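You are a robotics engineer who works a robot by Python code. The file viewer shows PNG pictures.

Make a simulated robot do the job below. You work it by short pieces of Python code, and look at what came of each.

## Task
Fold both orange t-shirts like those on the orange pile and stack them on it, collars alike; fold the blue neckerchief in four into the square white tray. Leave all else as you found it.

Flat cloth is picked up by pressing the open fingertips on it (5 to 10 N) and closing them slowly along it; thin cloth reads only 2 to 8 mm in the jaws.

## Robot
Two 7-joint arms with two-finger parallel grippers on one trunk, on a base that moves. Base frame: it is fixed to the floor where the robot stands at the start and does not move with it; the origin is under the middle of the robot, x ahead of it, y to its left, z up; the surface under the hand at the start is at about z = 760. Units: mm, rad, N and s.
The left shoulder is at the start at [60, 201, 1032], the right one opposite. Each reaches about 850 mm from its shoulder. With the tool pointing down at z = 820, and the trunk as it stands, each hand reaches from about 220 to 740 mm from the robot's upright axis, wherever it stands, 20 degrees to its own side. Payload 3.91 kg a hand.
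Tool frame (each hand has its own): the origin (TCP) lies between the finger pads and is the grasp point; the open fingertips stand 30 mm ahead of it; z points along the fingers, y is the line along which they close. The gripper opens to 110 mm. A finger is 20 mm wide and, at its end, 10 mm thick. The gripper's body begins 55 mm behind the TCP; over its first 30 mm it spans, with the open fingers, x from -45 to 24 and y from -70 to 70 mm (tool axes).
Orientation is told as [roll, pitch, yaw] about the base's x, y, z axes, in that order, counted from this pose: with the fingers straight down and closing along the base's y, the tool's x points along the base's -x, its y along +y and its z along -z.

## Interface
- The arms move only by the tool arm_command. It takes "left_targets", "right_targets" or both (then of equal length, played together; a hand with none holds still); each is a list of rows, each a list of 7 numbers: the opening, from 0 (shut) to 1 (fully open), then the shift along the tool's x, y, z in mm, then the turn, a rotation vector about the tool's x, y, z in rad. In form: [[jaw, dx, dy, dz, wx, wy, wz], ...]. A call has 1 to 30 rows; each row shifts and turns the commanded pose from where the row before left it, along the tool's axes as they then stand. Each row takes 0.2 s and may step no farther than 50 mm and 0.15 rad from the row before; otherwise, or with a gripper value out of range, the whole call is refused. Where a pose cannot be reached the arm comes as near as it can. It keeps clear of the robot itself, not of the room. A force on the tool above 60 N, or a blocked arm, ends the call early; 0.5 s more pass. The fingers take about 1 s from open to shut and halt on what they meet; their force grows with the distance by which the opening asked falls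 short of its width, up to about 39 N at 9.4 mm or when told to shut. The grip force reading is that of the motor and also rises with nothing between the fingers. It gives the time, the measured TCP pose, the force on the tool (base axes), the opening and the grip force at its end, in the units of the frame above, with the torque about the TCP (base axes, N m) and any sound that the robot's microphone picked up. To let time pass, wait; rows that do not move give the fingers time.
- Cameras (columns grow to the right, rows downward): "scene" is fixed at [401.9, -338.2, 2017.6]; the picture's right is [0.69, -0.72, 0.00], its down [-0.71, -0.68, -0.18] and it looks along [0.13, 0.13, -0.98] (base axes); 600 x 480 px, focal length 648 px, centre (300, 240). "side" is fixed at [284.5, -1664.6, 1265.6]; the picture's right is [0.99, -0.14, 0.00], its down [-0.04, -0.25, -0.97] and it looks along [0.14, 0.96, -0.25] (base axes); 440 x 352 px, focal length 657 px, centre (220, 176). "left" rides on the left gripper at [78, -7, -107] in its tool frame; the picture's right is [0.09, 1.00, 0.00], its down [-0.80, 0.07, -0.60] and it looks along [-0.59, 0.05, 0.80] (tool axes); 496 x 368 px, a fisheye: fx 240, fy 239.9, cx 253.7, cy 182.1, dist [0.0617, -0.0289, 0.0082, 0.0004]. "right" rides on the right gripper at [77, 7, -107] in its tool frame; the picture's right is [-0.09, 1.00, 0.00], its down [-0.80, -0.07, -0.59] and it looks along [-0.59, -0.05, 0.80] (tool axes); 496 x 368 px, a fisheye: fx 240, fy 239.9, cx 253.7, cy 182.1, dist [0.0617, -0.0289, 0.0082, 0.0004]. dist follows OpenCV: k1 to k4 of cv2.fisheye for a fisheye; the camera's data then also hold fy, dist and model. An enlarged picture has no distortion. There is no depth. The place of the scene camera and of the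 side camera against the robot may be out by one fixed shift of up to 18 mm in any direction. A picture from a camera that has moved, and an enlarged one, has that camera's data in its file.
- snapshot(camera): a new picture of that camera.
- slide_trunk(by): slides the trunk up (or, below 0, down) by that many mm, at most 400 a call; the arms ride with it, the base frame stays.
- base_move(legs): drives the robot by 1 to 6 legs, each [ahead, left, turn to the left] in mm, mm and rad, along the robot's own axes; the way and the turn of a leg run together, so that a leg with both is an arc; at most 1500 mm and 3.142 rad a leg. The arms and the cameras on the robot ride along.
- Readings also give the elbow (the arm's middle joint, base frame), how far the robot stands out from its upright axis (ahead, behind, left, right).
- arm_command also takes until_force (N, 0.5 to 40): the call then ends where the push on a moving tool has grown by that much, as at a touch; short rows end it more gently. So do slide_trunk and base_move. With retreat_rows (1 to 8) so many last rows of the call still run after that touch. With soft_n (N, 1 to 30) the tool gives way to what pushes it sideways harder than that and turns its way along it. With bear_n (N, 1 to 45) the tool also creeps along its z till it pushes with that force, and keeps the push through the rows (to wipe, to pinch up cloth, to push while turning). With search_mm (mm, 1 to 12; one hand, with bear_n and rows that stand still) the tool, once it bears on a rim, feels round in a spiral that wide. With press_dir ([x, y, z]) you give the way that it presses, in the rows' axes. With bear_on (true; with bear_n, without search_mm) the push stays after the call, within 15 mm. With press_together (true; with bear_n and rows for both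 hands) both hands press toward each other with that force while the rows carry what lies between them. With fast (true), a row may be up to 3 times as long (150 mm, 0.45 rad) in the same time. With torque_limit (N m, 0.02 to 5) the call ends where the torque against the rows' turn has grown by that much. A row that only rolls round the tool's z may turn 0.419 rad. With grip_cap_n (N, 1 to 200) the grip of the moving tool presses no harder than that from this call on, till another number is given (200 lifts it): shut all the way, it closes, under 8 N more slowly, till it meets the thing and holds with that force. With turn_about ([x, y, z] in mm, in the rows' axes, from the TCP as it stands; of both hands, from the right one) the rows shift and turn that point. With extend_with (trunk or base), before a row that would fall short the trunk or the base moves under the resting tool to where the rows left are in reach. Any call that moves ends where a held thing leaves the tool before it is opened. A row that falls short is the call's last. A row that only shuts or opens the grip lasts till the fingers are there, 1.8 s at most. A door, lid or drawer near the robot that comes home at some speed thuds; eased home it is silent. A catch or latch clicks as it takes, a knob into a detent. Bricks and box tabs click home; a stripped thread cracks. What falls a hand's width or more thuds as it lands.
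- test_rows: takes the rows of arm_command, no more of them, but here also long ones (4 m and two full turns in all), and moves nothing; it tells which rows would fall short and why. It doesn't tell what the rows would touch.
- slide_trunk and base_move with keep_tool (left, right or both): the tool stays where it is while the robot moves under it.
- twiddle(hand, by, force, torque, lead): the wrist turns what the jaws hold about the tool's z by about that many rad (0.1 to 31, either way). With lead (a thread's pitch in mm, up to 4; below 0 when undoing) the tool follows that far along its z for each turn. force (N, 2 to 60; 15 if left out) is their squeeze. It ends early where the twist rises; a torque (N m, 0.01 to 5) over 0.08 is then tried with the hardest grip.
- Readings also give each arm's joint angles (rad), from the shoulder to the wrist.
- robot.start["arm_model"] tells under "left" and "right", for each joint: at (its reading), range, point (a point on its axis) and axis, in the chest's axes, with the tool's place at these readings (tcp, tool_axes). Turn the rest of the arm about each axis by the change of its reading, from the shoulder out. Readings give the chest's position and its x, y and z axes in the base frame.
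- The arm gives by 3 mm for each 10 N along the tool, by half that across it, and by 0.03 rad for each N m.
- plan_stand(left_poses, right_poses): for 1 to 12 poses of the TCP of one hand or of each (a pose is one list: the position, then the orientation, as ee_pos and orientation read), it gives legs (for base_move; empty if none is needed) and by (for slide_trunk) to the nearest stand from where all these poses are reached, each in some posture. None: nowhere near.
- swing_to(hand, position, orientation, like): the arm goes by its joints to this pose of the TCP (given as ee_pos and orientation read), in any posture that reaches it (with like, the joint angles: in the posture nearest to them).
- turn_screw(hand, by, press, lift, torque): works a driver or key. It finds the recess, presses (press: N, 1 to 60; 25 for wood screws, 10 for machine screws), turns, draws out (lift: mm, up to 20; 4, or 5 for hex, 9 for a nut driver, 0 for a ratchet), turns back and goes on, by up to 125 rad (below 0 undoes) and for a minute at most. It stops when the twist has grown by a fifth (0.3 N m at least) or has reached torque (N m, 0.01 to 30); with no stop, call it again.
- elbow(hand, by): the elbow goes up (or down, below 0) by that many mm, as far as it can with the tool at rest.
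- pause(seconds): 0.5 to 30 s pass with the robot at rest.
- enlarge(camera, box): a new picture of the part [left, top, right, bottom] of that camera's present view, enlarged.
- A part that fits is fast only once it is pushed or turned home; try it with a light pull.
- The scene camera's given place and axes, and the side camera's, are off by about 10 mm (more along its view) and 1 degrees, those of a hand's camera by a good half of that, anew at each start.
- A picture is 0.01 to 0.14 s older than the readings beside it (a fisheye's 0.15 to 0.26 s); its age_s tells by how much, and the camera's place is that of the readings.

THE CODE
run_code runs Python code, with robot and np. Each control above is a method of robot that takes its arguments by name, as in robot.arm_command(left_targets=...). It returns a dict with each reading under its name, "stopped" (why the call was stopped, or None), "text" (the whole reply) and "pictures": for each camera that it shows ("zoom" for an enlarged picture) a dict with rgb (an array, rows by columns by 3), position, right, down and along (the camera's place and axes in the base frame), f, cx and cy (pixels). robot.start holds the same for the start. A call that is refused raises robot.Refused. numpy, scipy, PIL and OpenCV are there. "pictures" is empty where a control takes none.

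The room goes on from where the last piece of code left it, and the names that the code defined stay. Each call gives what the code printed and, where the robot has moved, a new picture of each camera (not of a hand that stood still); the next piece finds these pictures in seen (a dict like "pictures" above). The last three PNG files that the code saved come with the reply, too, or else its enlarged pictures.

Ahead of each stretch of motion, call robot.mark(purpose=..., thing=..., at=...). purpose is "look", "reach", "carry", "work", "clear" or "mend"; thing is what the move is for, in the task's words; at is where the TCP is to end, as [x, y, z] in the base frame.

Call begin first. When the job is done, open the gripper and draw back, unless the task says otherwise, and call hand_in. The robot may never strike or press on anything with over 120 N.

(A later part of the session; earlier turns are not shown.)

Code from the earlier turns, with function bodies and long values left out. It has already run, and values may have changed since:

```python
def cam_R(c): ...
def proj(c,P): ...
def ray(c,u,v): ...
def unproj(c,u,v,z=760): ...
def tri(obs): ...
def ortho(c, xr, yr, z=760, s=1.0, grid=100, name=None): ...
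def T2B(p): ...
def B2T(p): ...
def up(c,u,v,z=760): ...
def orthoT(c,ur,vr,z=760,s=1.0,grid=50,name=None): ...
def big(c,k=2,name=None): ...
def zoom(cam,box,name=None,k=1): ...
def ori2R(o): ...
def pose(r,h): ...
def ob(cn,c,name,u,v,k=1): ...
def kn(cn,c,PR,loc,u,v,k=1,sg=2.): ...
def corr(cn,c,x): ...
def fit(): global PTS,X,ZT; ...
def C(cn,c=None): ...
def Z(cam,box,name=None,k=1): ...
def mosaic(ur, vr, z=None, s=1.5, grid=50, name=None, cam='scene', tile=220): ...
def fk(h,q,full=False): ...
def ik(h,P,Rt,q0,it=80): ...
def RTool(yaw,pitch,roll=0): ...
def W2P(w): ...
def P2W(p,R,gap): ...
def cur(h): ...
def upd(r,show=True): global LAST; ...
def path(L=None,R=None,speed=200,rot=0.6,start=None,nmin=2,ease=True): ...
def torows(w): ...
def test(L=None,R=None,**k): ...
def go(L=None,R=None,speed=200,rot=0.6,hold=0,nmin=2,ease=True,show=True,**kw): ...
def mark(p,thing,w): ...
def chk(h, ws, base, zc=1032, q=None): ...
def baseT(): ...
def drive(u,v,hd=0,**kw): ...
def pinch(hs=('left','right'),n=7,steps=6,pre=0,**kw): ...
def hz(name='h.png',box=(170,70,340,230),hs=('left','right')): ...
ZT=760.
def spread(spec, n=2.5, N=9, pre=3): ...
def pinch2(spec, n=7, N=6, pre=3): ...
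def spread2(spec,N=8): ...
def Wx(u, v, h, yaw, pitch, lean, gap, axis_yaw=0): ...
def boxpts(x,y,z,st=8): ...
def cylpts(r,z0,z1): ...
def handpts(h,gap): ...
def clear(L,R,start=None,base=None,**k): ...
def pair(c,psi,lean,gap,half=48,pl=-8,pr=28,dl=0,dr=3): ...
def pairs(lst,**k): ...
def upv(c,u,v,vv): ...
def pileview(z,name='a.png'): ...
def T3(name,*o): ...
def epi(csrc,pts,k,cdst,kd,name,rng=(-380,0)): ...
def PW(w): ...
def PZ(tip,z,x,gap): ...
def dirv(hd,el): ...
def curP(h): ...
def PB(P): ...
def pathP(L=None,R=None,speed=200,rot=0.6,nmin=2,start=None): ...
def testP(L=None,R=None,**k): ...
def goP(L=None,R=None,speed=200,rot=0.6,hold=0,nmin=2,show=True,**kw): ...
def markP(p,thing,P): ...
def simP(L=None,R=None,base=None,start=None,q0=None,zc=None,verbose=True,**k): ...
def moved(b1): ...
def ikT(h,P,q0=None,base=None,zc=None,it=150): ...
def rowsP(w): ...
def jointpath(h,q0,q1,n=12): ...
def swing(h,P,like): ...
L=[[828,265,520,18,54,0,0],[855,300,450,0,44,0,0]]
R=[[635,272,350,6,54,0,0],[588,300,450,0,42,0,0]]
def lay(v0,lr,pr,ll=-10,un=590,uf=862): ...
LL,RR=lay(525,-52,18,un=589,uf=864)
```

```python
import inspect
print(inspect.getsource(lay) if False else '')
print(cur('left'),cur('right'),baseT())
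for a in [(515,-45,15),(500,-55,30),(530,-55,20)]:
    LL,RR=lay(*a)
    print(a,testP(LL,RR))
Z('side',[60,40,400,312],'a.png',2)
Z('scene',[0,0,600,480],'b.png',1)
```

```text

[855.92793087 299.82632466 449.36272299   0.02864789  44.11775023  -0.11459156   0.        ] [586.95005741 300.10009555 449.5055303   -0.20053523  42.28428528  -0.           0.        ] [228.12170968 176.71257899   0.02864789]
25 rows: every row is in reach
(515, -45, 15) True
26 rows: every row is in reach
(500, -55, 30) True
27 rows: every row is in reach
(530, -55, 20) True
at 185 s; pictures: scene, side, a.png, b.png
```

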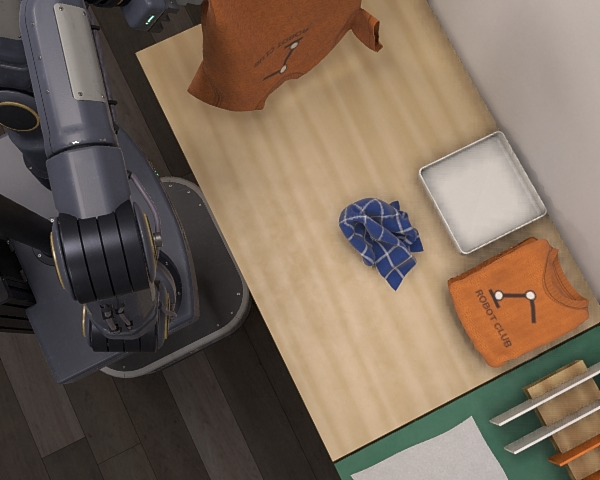

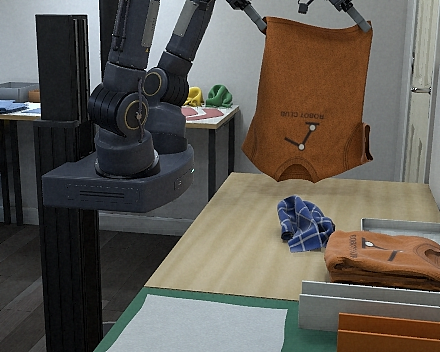

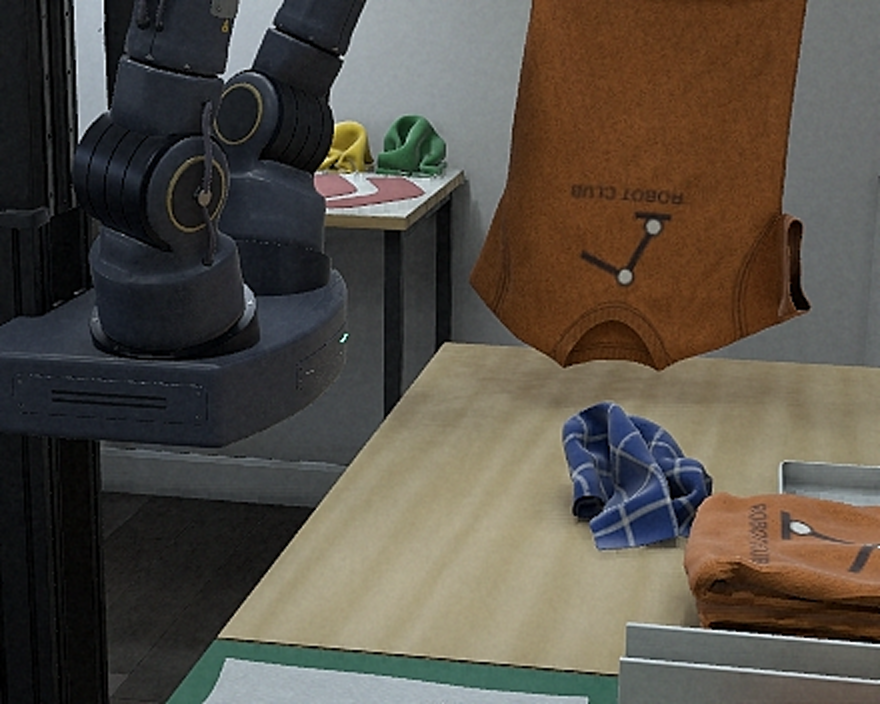

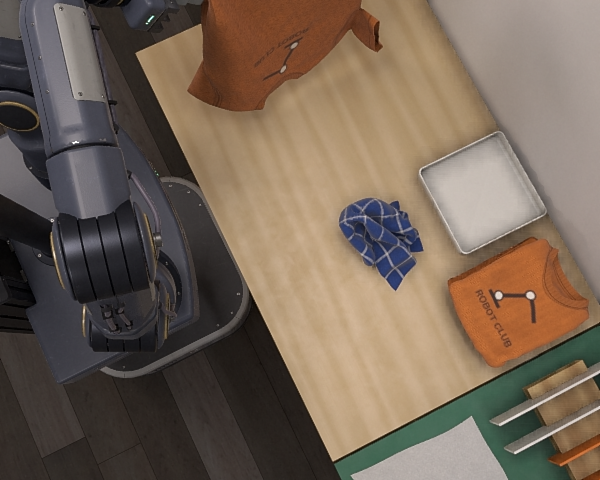

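```python
np.set_printoptions(precision=2,suppress=True,linewidth=160)
for a in [(515,-45,15),(500,-55,30)]:
    LL,RR=lay(*a)
    print(a)
    for l,r in zip(LL,RR): print(l,'|',r)
```

```text
(515, -45, 15)
[862, 400, 445, np.float64(-5.376717014421143), np.float64(41.718011802547174), np.float64(8.050047951452282), 0] | [590, 400, 445, np.float64(-15.838298576008658), np.float64(24.00677878778116), np.float64(34.88813474792143), 0]
[862, 515, 425, np.float64(-7.726079395984955), np.float64(37.32303740647057), np.float64(12.612859555531944), 0] | [590, 515, 425, np.float64(-10.728583121609057), np.float64(10.545290589499558), np.float64(45.99297280436372), 0]
[862, 510, 375, np.float64(-10.64970970280328), np.float64(34.593959088192065), np.float64(18.32504700519592), 0] | [590, 510, 375, np.float64(-7.826131851792345), np.float64(7.754128897054622), np.float64(45.53120722851396), 0]
[862, 430, 265, np.float64(-14.180421167527422), np.float64(31.22998831858991), np.float64(25.98199673934865), 0] | [590, 430, 265, np.float64(-4.696809659001459), np.float64(5.196202387122081), np.float64(42.21324408526988), 0]
[862, 260, 130, np.float64(-17.350614769372406), np.float64(27.317667603813767), np.float64(34.246993519086736), 0] | [590, 260, 130, np.float64(-5.372305488632987), np.float64(5.936475996437979), np.float64(42.27876808045208), 0]
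[862, 130, 45, np.float64(-18.74505312556605), np.float64(23.860330714789473), np.float64(39.99460036635481), 0] | [590, 130, 45, np.float64(-2.5736035129868617), np.float64(3.0631482742063367), np.float64(40.06882297899855), 0]
[862, 72, 18, np.float64(-19.567874466710045), np.float64(23.203956389301904), np.float64(42.05522779421037), 0] | [590, 72, 16, np.float64(-1.23163356466995), np.float64(1.5759001596695066), np.float64(38.01693954293288), 0]
(500, -55, 30)
[862, 400, 445, np.float64(-5.376717014421143), np.float64(41.718011802547174), np.float64(8.050047951452282), 0] | [590, 400, 445, np.float64(-24.33644795101608), np.float64(27.387464532518692), np.float64(44.51502481323525), 0]
[862, 500, 425, np.float64(-7.726079395984955), np.float64(37.32303740647057), np.float64(12.612859555531944), 0] | [590, 500, 425, np.float64(-25.311230053869327), np.float64(16.66576867405811), np.float64(58.76748145853003), 0]
[862, 495, 375, np.float64(-10.64970970280328), np.float64(34.593959088192065), np.float64(18.32504700519592), 0] | [590, 495, 375, np.float64(-21.778050091074977), np.float64(14.562702458503388), np.float64(57.81605402094458), 0]
[862, 430, 265, np.float64(-14.180421167527422), np.float64(31.22998831858991), np.float64(25.98199673934865), 0] | [590, 430, 265, np.float64(-17.660279208736625), np.float64(13.334215238650375), np.float64(54.08060007294117), 0]
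[862, 260, 130, np.float64(-17.350614769372406), np.float64(27.317667603813767), np.float64(34.246993519086736), 0] | [590, 260, 130, np.float64(-5.372305488632987), np.float64(5.936475996437979), np.float64(42.27876808045208), 0]
[862, 130, 45, np.float64(-18.74505312556605), np.float64(23.860330714789473), np.float64(39.99460036635481), 0] | [590, 130, 45, np.float64(-2.5736035129868617), np.float64(3.0631482742063367), np.float64(40.06882297899855), 0]
[862, 72, 18, np.float64(-19.567874466710045), np.float64(23.203956389301904), np.float64(42.05522779421037), 0] | [590, 72, 16, np.float64(-1.23163356466995), np.float64(1.5759001596695066), np.float64(38.01693954293288), 0]
at 185 s; pictures: none, as the robot has not moved
```

```python
def lay2(a,du):
    LL,RR=lay(*a)
    for l,r,d in zip(LL,RR,du):
        l[0]+=d; r[0]+=d
    return LL,RR
for a in [(515,-45,15),(500,-55,30),(505,-50,20)]:
  for du in [(20,45,45,15,0,0,0),(15,35,35,10,0,0,0),(30,60,60,25,0,0,0)]:
    LL,RR=lay2(a,du)
    print(a,du,testP(LL,RR))
Z('scene',[300,0,420,96],'a.png',6)
Z('side',[330,90,410,190],'b.png',6)
```

```text
26 rows: right hand would fall short: row 9, 10 (row 9: the arm would meet the other arm; short by 8.0 mm and 0.035 rad; another posture of the arm reaches the last pose; with extend_with the robot looks for a place from which the rows are in reach)
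(515, -45, 15) (20, 45, 45, 15, 0, 0, 0) False
26 rows: right hand would fall short: row 9 (row 9: the arm would meet the other arm; short by 5.0 mm and 0.017 rad; another posture of the arm reaches the last pose; with extend_with the robot looks for a place from which the rows are in reach)
(515, -45, 15) (15, 35, 35, 10, 0, 0, 0) False
26 rows: right hand would fall short: row 9 (row 9: the arm would meet the other arm; short by 29.0 mm and 0.087 rad; another posture of the arm reaches the last pose; with extend_with the robot looks for a place from which the rows are in reach)
(515, -45, 15) (30, 60, 60, 25, 0, 0, 0) False
26 rows: every row is in reach
(500, -55, 30) (20, 45, 45, 15, 0, 0, 0) True
26 rows: every row is in reach
(500, -55, 30) (15, 35, 35, 10, 0, 0, 0) True
26 rows: every row is in reach
(500, -55, 30) (30, 60, 60, 25, 0, 0, 0) True
26 rows: every row is in reach
(505, -50, 20) (20, 45, 45, 15, 0, 0, 0) True
26 rows: every row is in reach
(505, -50, 20) (15, 35, 35, 10, 0, 0, 0) True
26 rows: every row is in reach
(505, -50, 20) (30, 60, 60, 25, 0, 0, 0) True
at 185 s; pictures: scene, side
```

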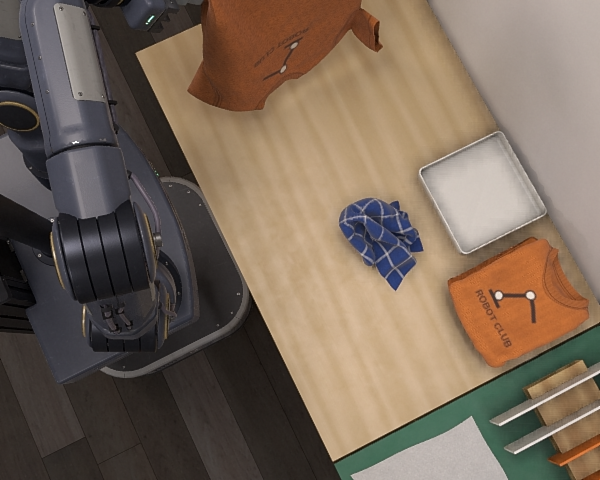

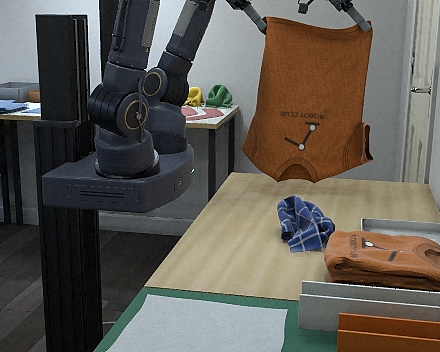

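```python
LL,RR=lay2((505,-50,20),(20,45,45,15,0,0,0))
if testP(LL,RR):
    markP('carry','second orange t-shirt',RR[-1])
    goP(LL,RR,speed=200)
    print(cur('left'),cur('right'))
    mosaic((450,1060),(0,520),z=5,s=1.5,name='m.png')
```

```text
26 rows: every row is in reach
t 193.2 stopped None base [273.4, 92.3, -0.333] chest z 1031.8
  left [861.1  71.7  17.3 -19.9  23.   42.2] gap 3.1 F [ 0.2  0.4 -0.1] grip 8.4 q [-0.56  1.81  0.71  0.4  -1.86  1.53  0.88]
  right [589.4  73.   15.7  -1.3   1.5  38.2] gap 2.7 F [0.7 0.  0. ] grip 28.3 q [ 0.96  0.99  0.87  2.17  2.18 -0.48 -2.56]
   ["left joints allow a turn about the tool's z of: [3.84, -2.094]", "right joints allow a turn about the tool's z of: [1.745, -0.698]"]
[861.11  71.73  17.26 -19.91  23.03  42.23   0.  ] [589.4   73.05  15.74  -1.29   1.49  38.22   0.  ]
at 193 s; pictures: scene, right, left, side, m.png
```

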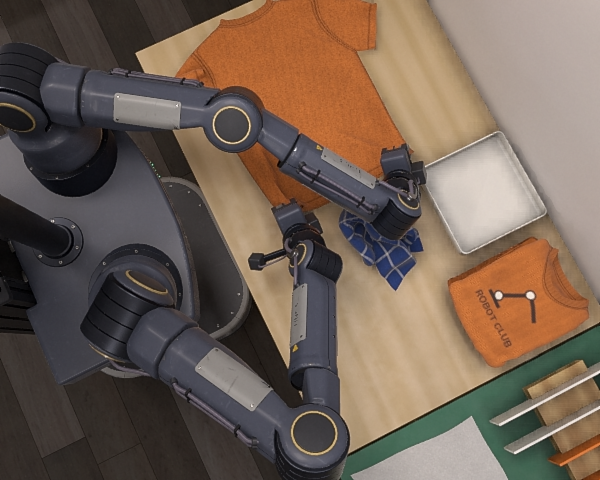

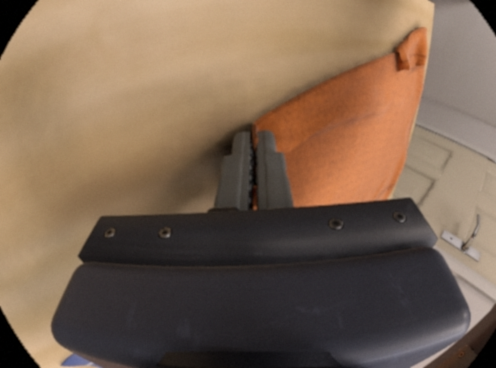

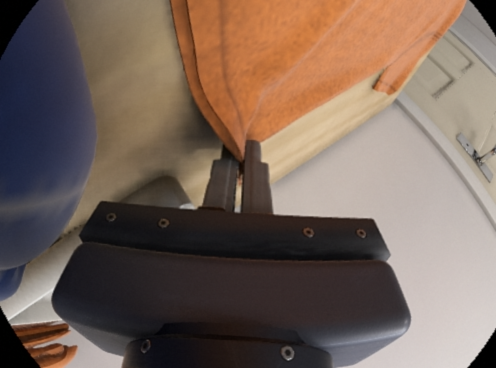

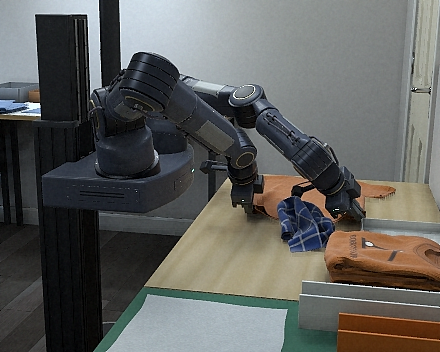

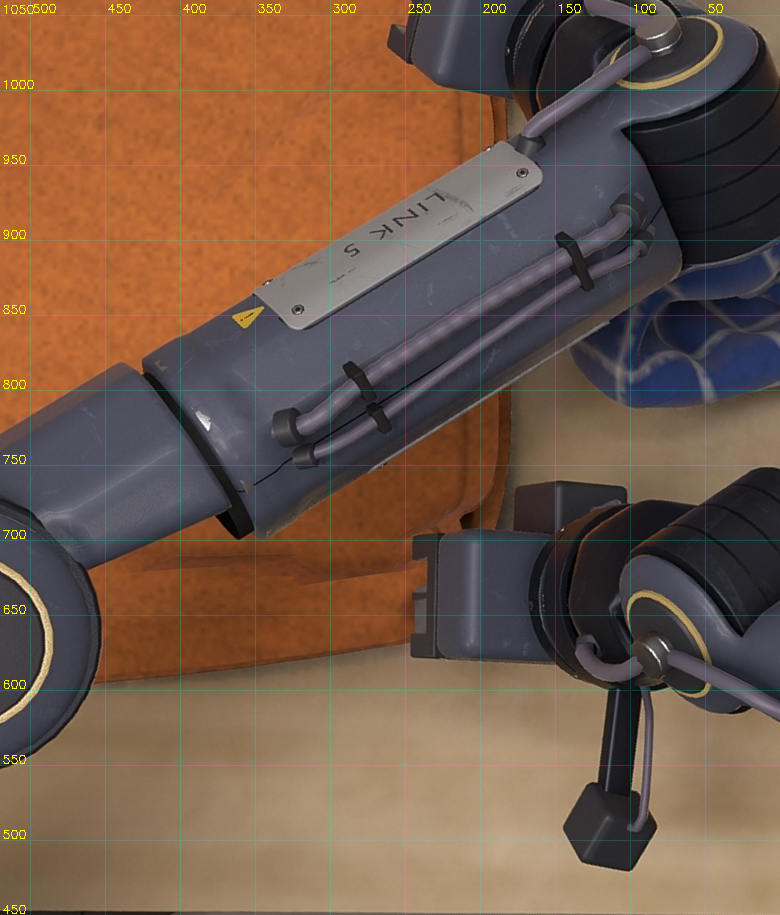

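```python
mosaic((450,1060),(0,520),z=765,s=1.5,name='m.png')
Z('right',[360,0,460,100],'a.png',6)
Z('left',[350,0,480,110],'b.png',6)
```

```text
at 193 s; pictures: m.png
```

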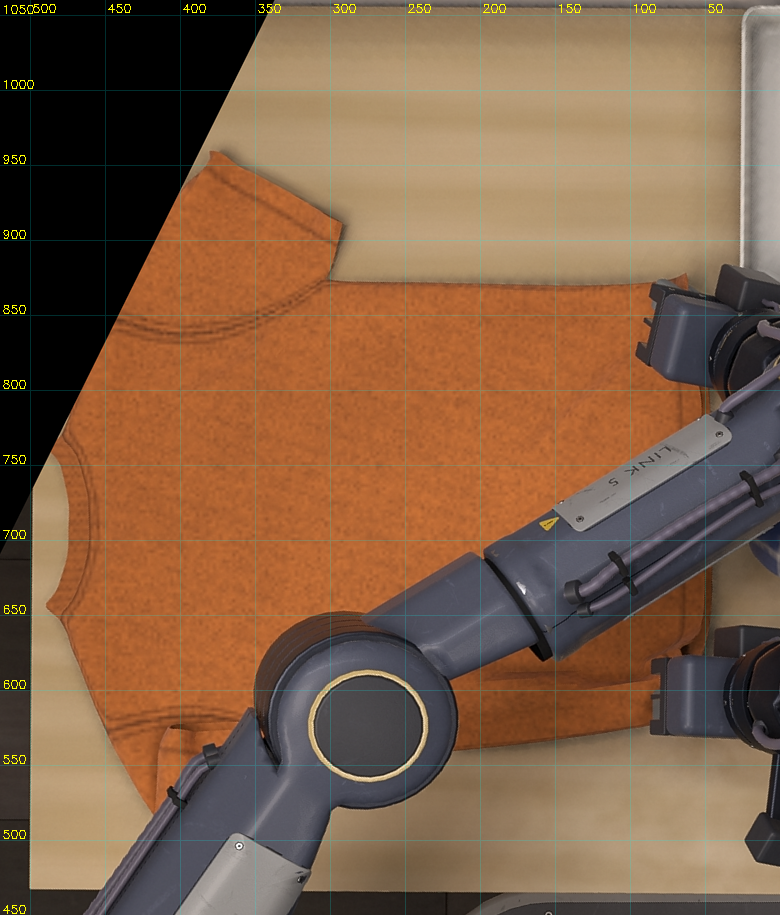

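```python
Z('right',[370,10,460,90],'a.png',2)
Z('scene',[150,20,250,100],'b.png',1.5)
Z('side',[230,160,410,240],'c.png',2)
```

```text
at 193 s; pictures: a.png, b.png, c.png
```

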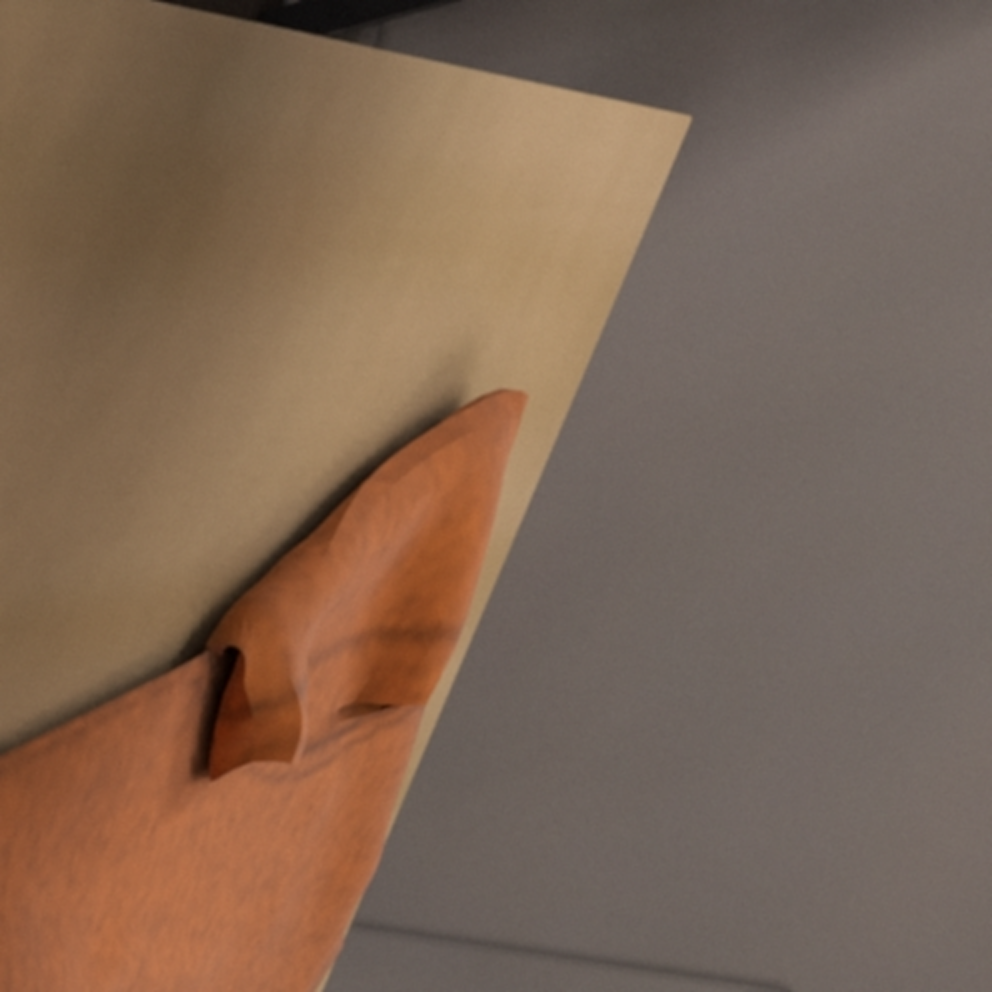

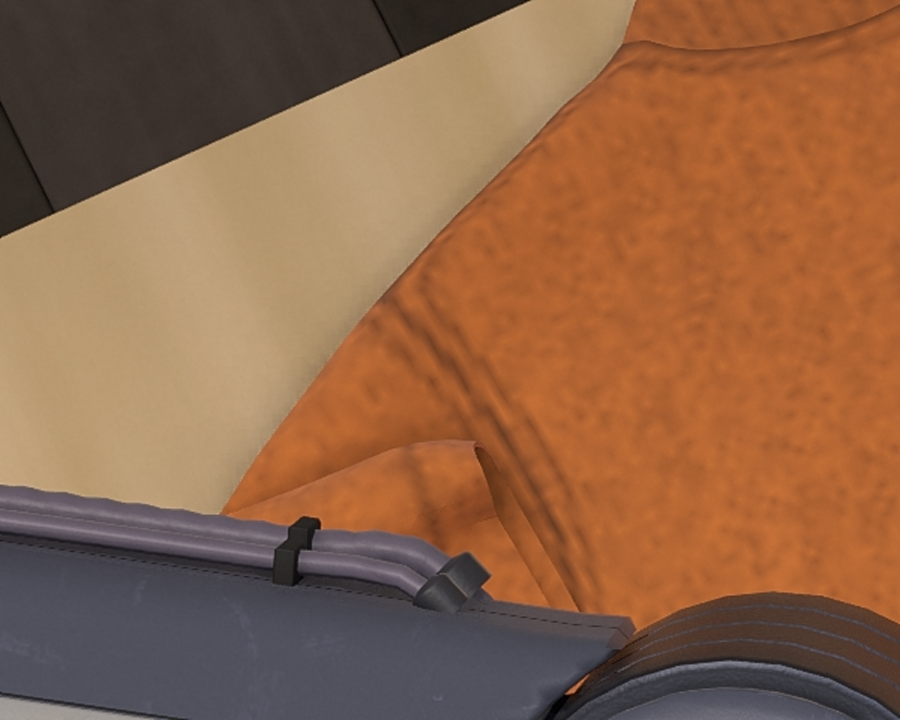

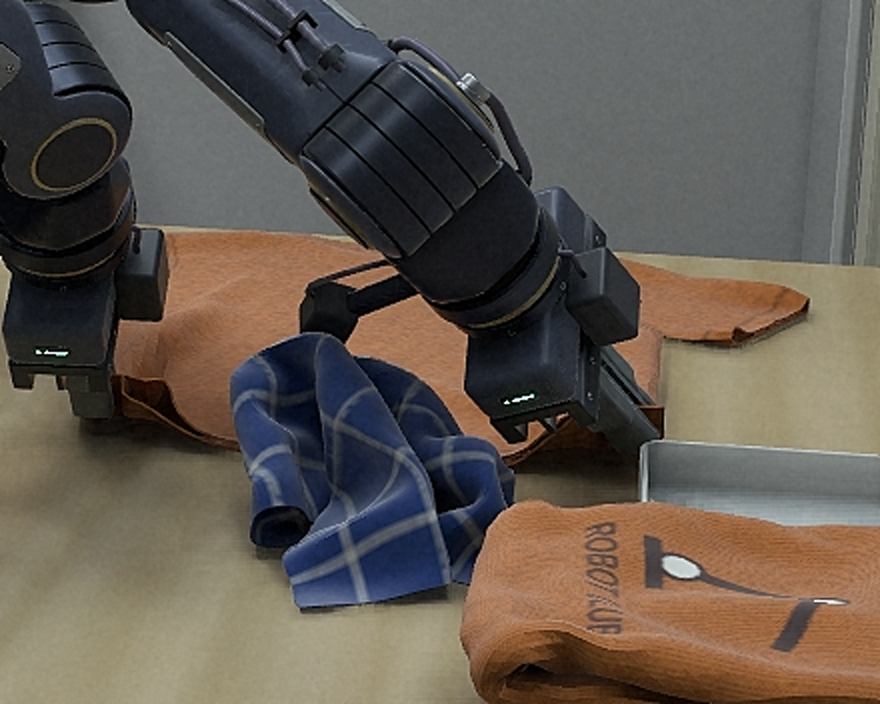

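```python
P=PW(list(cur('left')))
print(P)
print(curP('left'))
c=cur('left'); 
from scipy.spatial.transform import Rotation as Rot
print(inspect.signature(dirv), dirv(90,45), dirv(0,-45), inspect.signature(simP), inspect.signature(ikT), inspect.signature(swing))
mosaic((480,700),(270,490),z=772,s=3,grid=20,name='m.png')
```

```text
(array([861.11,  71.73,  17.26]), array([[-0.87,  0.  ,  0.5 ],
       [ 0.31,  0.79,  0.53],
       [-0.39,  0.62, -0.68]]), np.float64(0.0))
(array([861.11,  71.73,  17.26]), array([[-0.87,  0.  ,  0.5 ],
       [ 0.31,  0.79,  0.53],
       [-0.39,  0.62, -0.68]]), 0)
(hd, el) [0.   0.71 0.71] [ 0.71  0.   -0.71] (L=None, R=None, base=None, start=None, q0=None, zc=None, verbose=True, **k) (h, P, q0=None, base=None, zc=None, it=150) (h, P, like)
at 193 s; pictures: m.png
```

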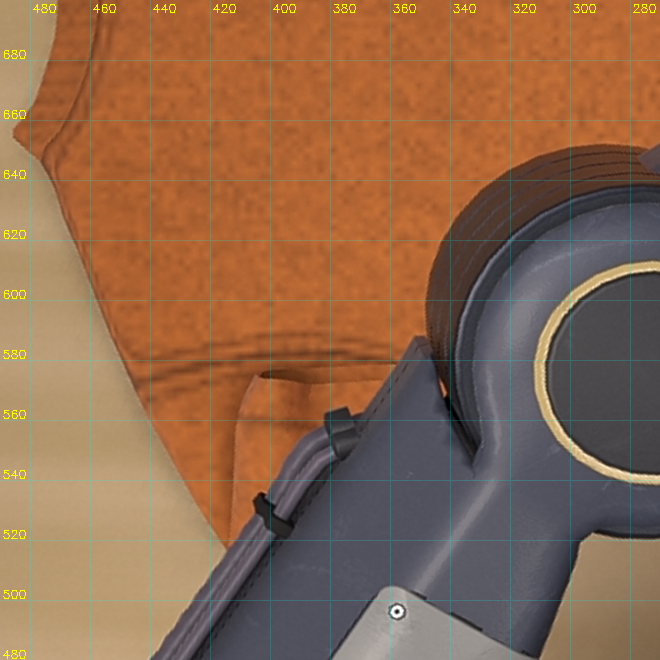

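```python
c=list(cur('left')); tip,R,_=curP('left')
z=R[:,2]
w0=c[:6]+[24]
w1=list(tip-z*40+np.array([0,0,4]))+c[3:6]+[26]
w2=[770,190,130,-50,10,10,28]
w3=[660,350,95,-85,0,-28,28]
w4=[625,372,50,-90,0,-38,28]
LL=[w0,w1,w2,w3,w4]
if testP(LL,None):
    mark('clear','second orange t-shirt',w1)
    goP([w0],None,hold=2,show=False)
    mark('reach','near sleeve of the second orange t-shirt',w4)
    goP(LL[1:],None,speed=220,rot=0.7)
    mosaic((450,1060),(0,520),z=765,s=1.5,name='m.png')
    Z('left',[130,40,380,225],'a.png',2)
```

```text
21 rows: every row is in reach
t 200.1 stopped None base [273.4, 92.3, -0.333] chest z 1031.1
  left [624.5 371.   48.3 -89.7   0.1 -37.6] gap 26.9 F [0.1 0.  0.2] grip 0.1 q [ 0.57  1.22  0.97  1.47 -0.93  1.76 -0.81]
  right [589.4  73.6  15.7  -1.3   1.5  38.1] gap 2.7 F [ 0.5 -0.2  0.3] grip 27.8 q [ 0.96  0.99  0.88  2.17  2.18 -0.48 -2.56]
   ["left joints allow a turn about the tool's z of: [2.269, -5.411]"]
at 200 s; pictures: scene, left, side, m.png, a.png
```

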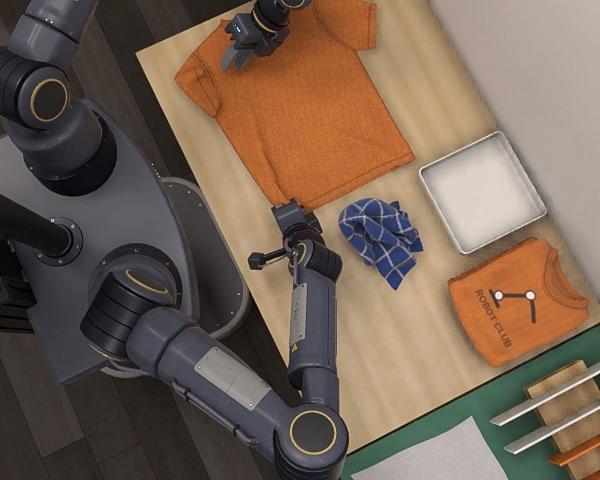

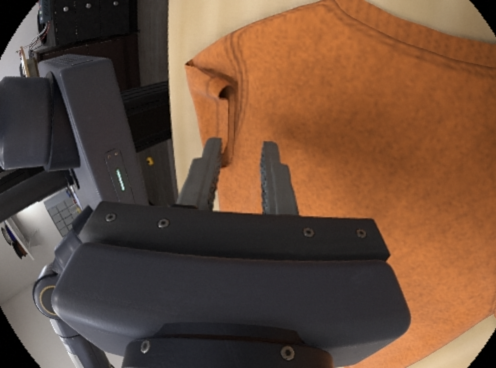

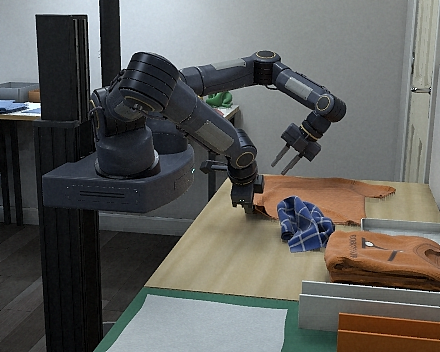

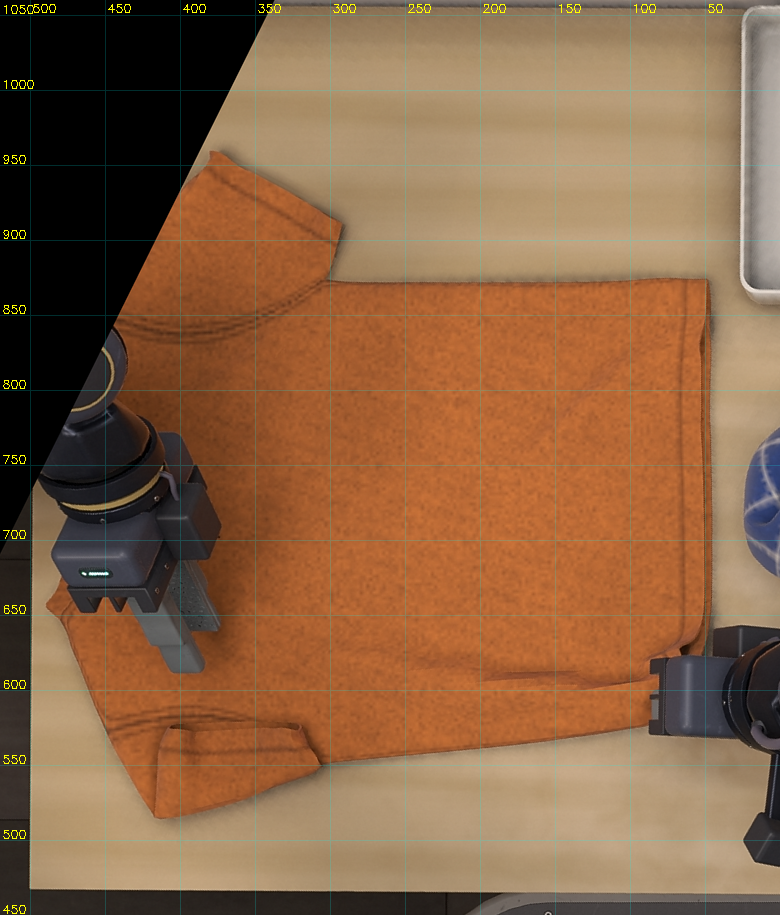

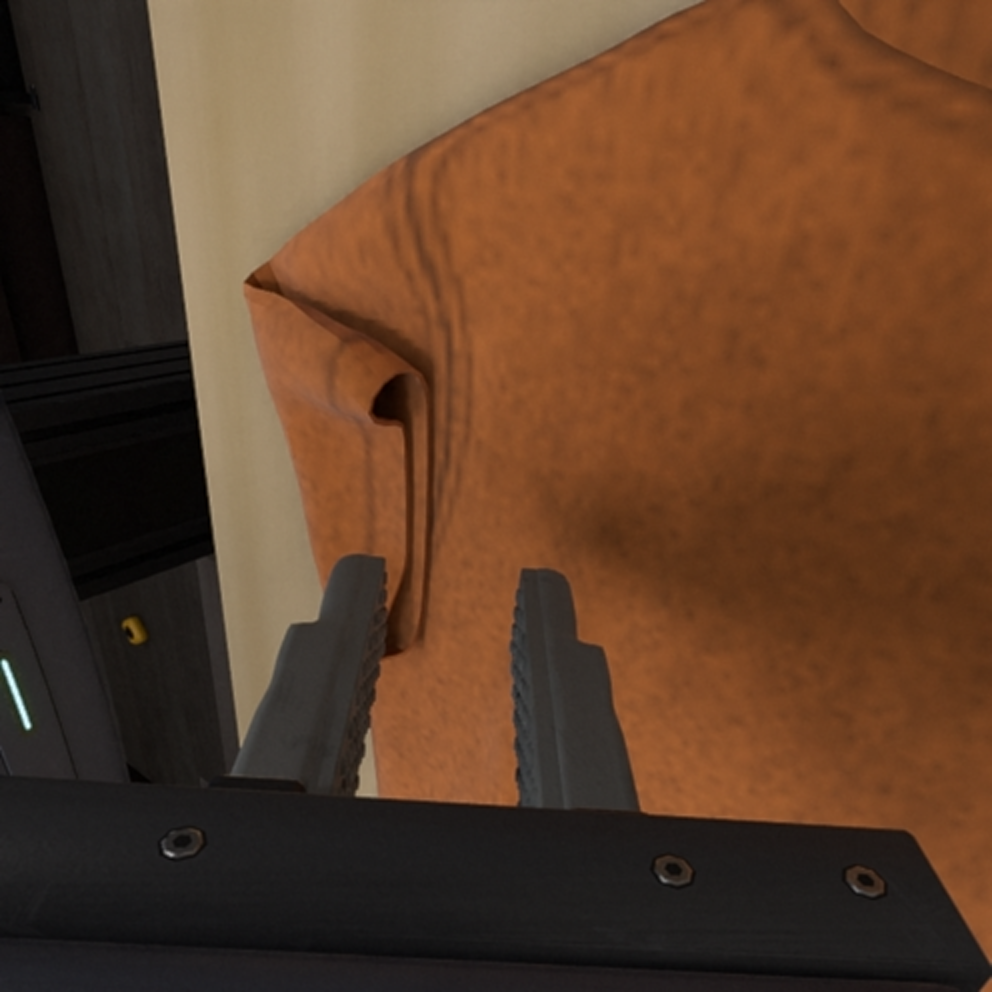

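```python
cl=Z('left',[190,70,260,140],'a.png',2)
cs=Z('scene',[170,55,240,125],'b.png',1.6)
cr=Z('right',[385,20,445,80],'c.png',2)
print(cl['rgb'].shape,cs['rgb'].shape,cr['rgb'].shape)
```

```text
(496, 496, 3) (480, 600, 3) (496, 496, 3)
at 200 s; pictures: a.png, b.png, c.png
```

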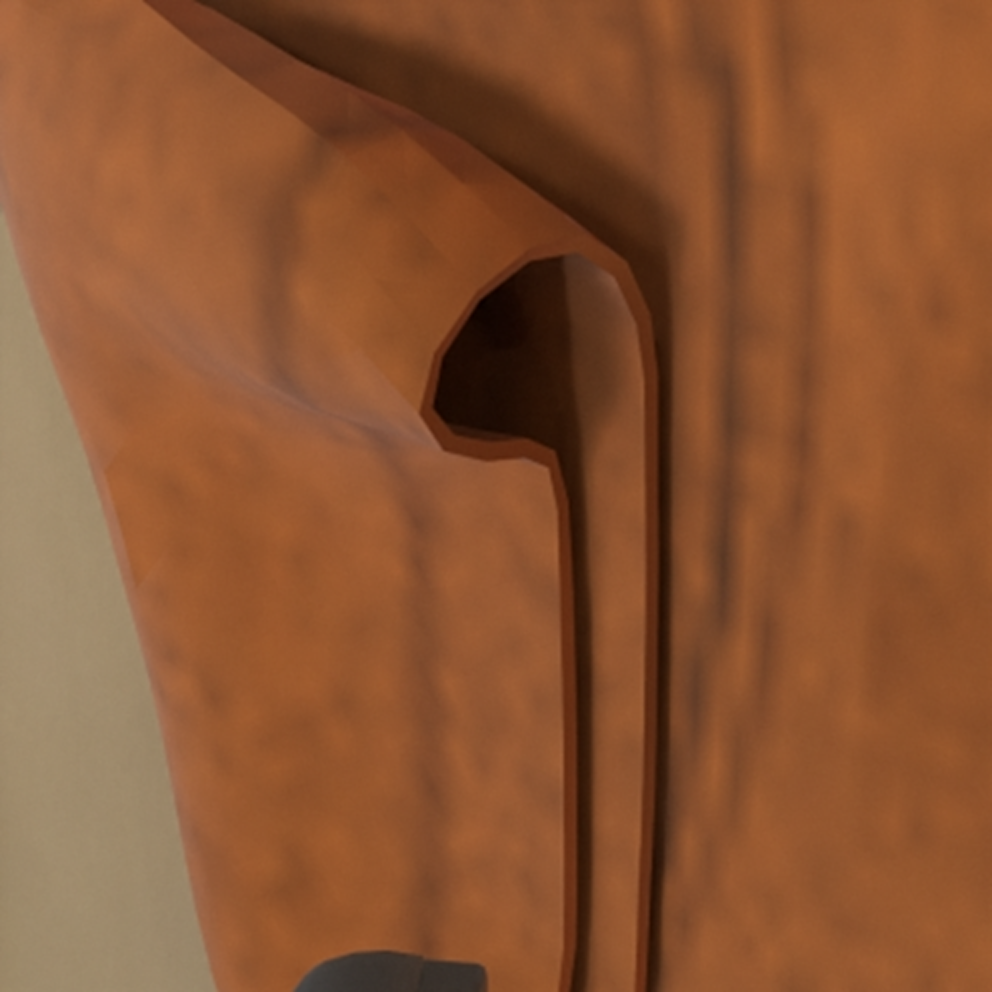

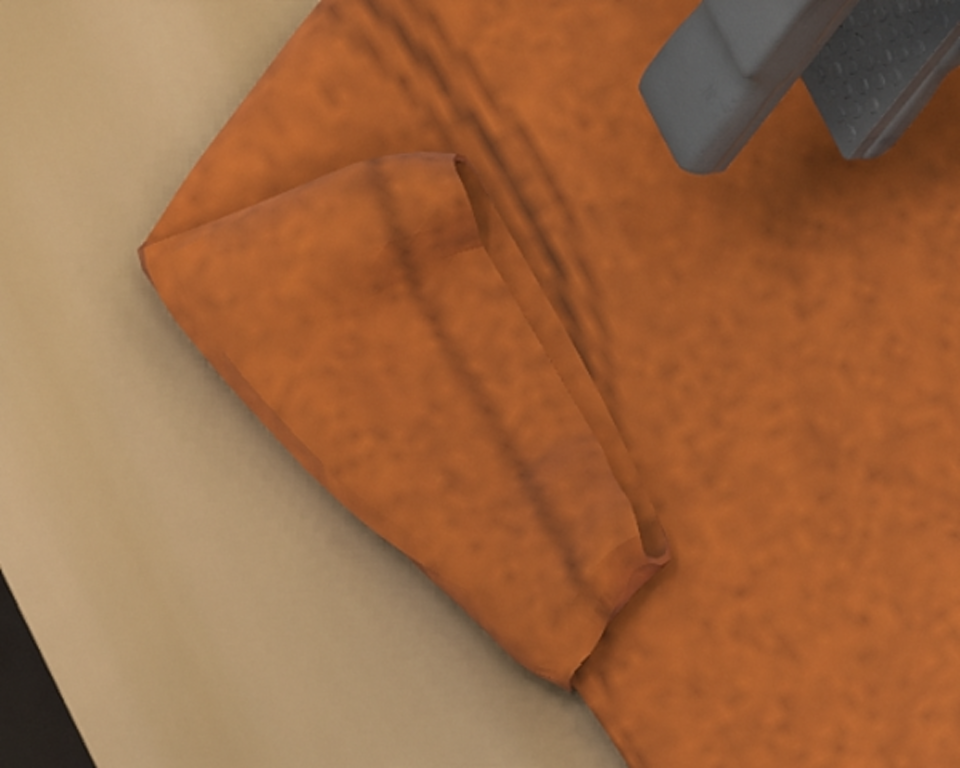

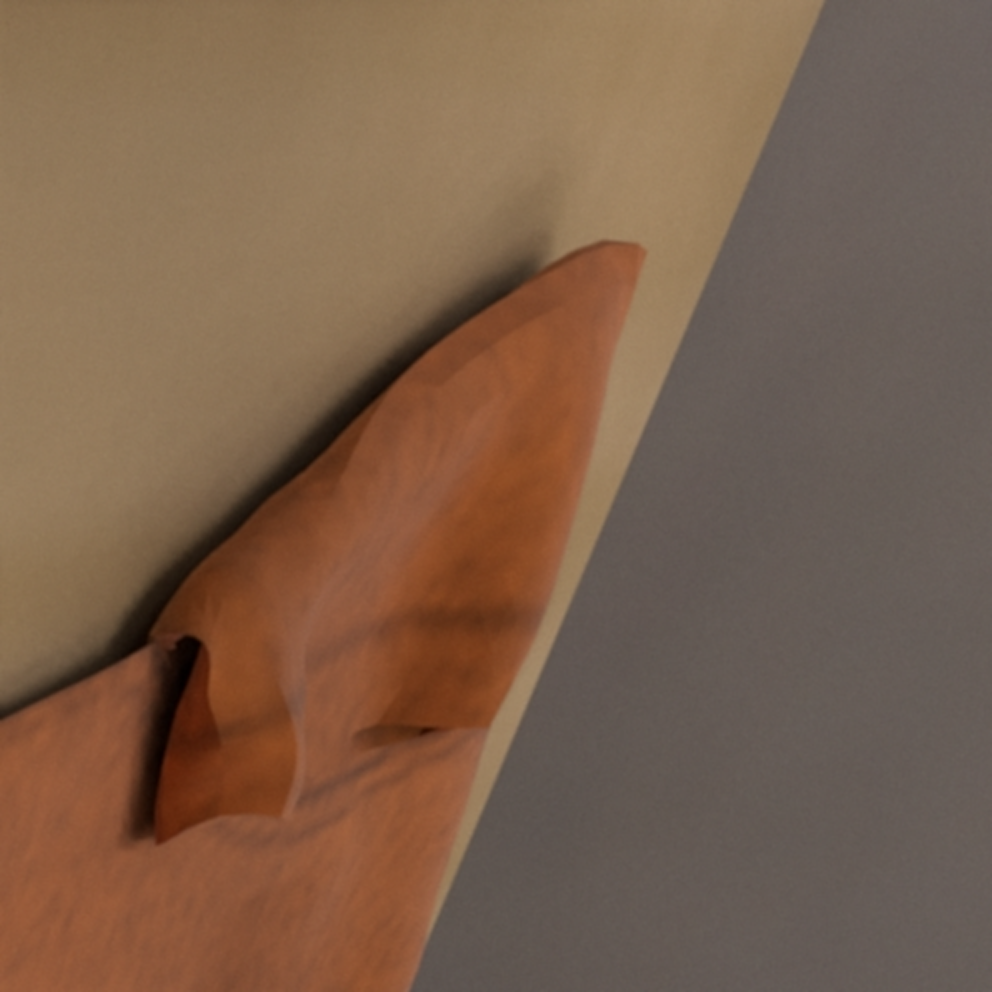

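```python
T3('valley',(cl,552,455,2),(cs,483,246,1.6))
T3('looptop',(cl,425,405,2),(cs,468,200,1.6))
T3('loopside',(cl,500,280,2),(cs,455,157,1.6))
T3('looptop r',(cl,425,405,2),(cr,488,728,2))
T3('armpit corner',(cr,160,843,2),(cs,672,560,1.6))
T3('armpit top',(cr,285,817,2),(cs,640,545,1.6))
for p in [(650,380),(648,700),(648,950)]:
    print(up(cl,p[0]/2,p[1]/2,ZT+7))
```

```text
valley [572.2 387.8   8.8] [0.3 0.3]
looptop [572.2 392.5  20.4] [1.1 1.1]
loopside [574.6 401.5  17.3] [0.1 0.1]
looptop r [573.6 394.3  23.2] [0.2 0.2]
armpit corner [577.1 316.9   9.6] [0. 0.]
armpit top [572.4 316.2  24.4] [0.3 0.3]
[578.87 394.39 767.  ]
[580.02 372.45 767.  ]
[581.18 353.34 767.  ]
at 200 s; pictures: none, as the robot has not moved
```

```python
def nrm(a): a=np.array(a,float); return a/np.linalg.norm(a)
G=[[590,392,42,-40,-8,-15,30],[561,398,26,0,-10,0,30],[560,398,7,0,-10,0,30]]
print(testP(G,None))
Lf=[[572,394,62,0,-10,0,0],[628,386,128,0,-15,0,0],[700,379,112,0,-22,0,0],[748,376,62,0,-25,0,0],[765,374,24,0,-25,0,0]]
def Rpath(endx=(0.74,0.67,0),endz=(-0.23,0.25,-0.94)):
    return [PZ([598,75,44],nrm([0.05,0.62,-0.78]),nrm([-0.85,0.4,0.3]),0),
    PZ([624,76,63],nrm([0.0,0.58,-0.81]),nrm([-0.35,0.75,0.55]),0),
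    PZ([648,76,55],nrm([-0.1,0.48,-0.87]),nrm([0.1,0.87,0.48]),0),
    PZ([664,74,37],nrm([-0.18,0.35,-0.92]),nrm(np.array(endx)*0.6+0.4*np.array([0.1,0.87,0.48])),0),
    PZ([671,73,18],nrm(endz),nrm(endx),0)]
for ex in [(0.74,0.67,0),(0.5,0.87,0),(0.26,0.97,0.1),(0,1,0.2)]:
    print(ex,testP(None,Rpath(ex)))
```

```text
16 rows: every row is in reach
True
23 rows: every row is in reach
(0.74, 0.67, 0) True
21 rows: every row is in reach
(0.5, 0.87, 0) True
19 rows: every row is in reach
(0.26, 0.97, 0.1) True
18 rows: every row is in reach
(0, 1, 0.2) True
at 200 s; pictures: scene, side
```

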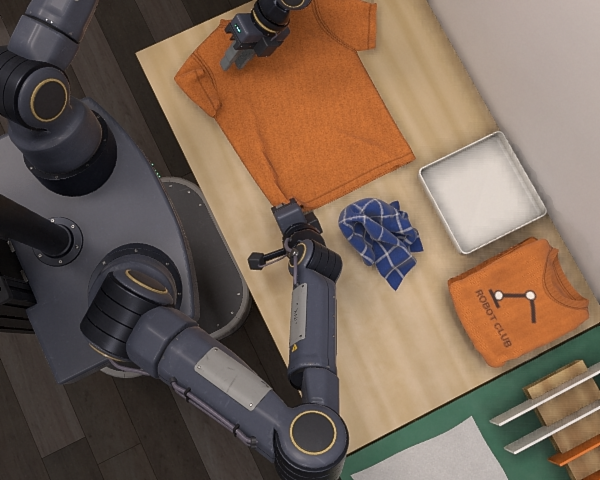

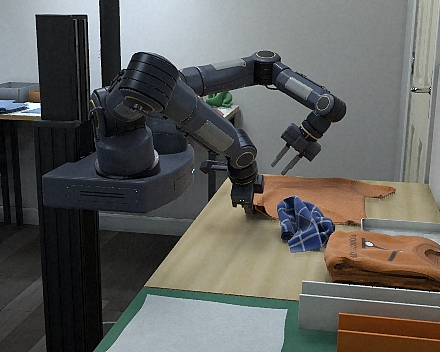

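```python
mark('reach','near sleeve of the second orange t-shirt',G[-1])
goP(G,None,speed=120,rot=0.7,show=False)
w=list(G[-1]); w[6]=0
goP([w],None,nmin=4,hold=1)
hz()
```

```text
t 205.3 stopped None base [273.4, 92.3, -0.333] chest z 1030.7
  left [560.2 397.9   7.5   0.  -10.3  -0.1] gap 2.4 F [-0.2 -0.3  1.4] grip 38.8 q [ 0.68  0.82  0.74  2.13 -1.15  1.    0.93]
  right [589.4  73.7  15.8  -1.3   1.5  38.1] gap 2.7 F [0.6 0.2 0.1] grip 28.8 q [ 0.96  0.99  0.88  2.17  2.18 -0.48 -2.57]
   ["left joints allow a turn about the tool's z of: [4.014, -4.014]"]
at 205 s; pictures: scene, left, side, h.png
```

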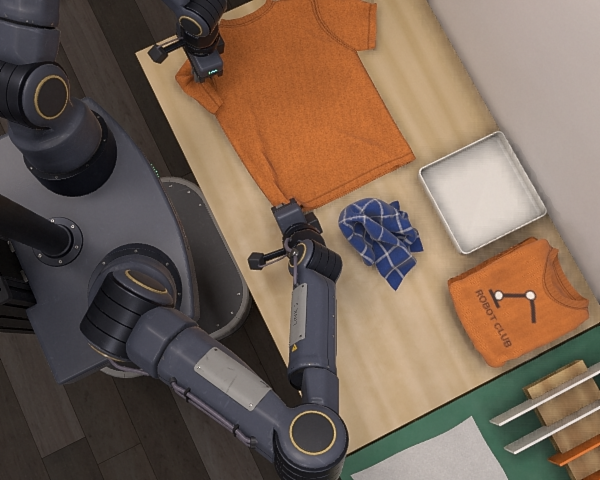

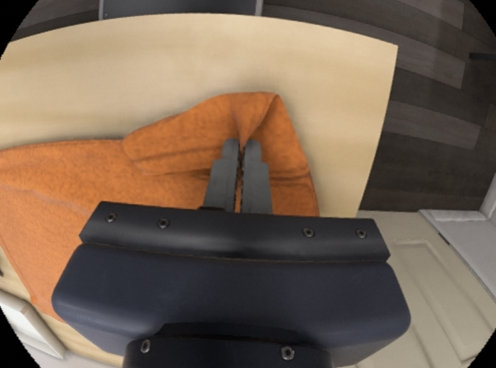

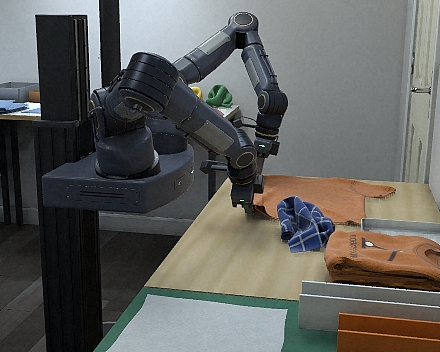

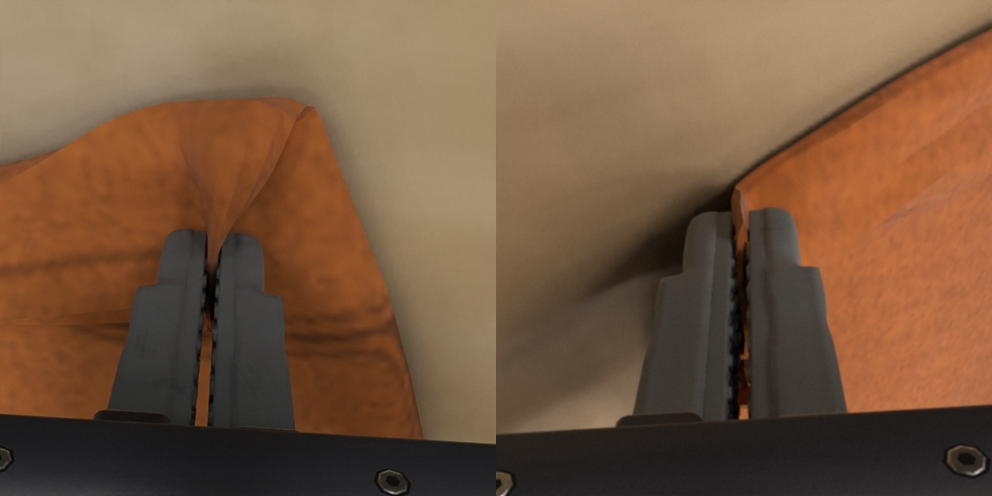

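```python
Lf=[[570,395,66,0,-10,0,0],[628,388,128,0,-15,0,0],[696,381,114,0,-22,0,0],[740,378,68,0,-25,0,0],[755,377,28,0,-25,0,0]]
Rf=Rpath((0.74,0.67,0)); Rf[-1]=PZ([667,73,19],nrm((-0.23,0.25,-0.94)),nrm((0.74,0.67,0)),0); Rf[-2]=(np.array([661.,74,38]),Rf[-2][1],0)
if testP(Lf,Rf):
    mark('work','near side of the second orange t-shirt',Lf[-1])
    goP(Lf,Rf,speed=130,rot=0.7)
    mosaic((520,980),(20,510),z=767,s=1.8,name='m.png')
    hz()
```

```text
23 rows: every row is in reach
t 209.9 stopped None base [273.4, 92.3, -0.333] chest z 1031.5
  left [755.4 376.9  28.7   0.1 -24.6   0.4] gap 2.4 F [0.1 0.1 0.4] grip 39.0 q [ 0.32  1.24  0.72  1.03 -0.92  1.64  0.47]
  right [ 667.5   72.3   19.  -137.7    0.2  -19.8] gap 2.7 F [1.2 0.3 0.4] grip 27.8 q [ 0.3   0.94  0.5   1.68  2.54 -0.94 -0.19]
   ["left joints allow a turn about the tool's z of: [3.491, -3.316]", "right joints allow a turn about the tool's z of: [3.316, -3.142]"]
at 210 s; pictures: scene, right, left, side, m.png, h.png
```

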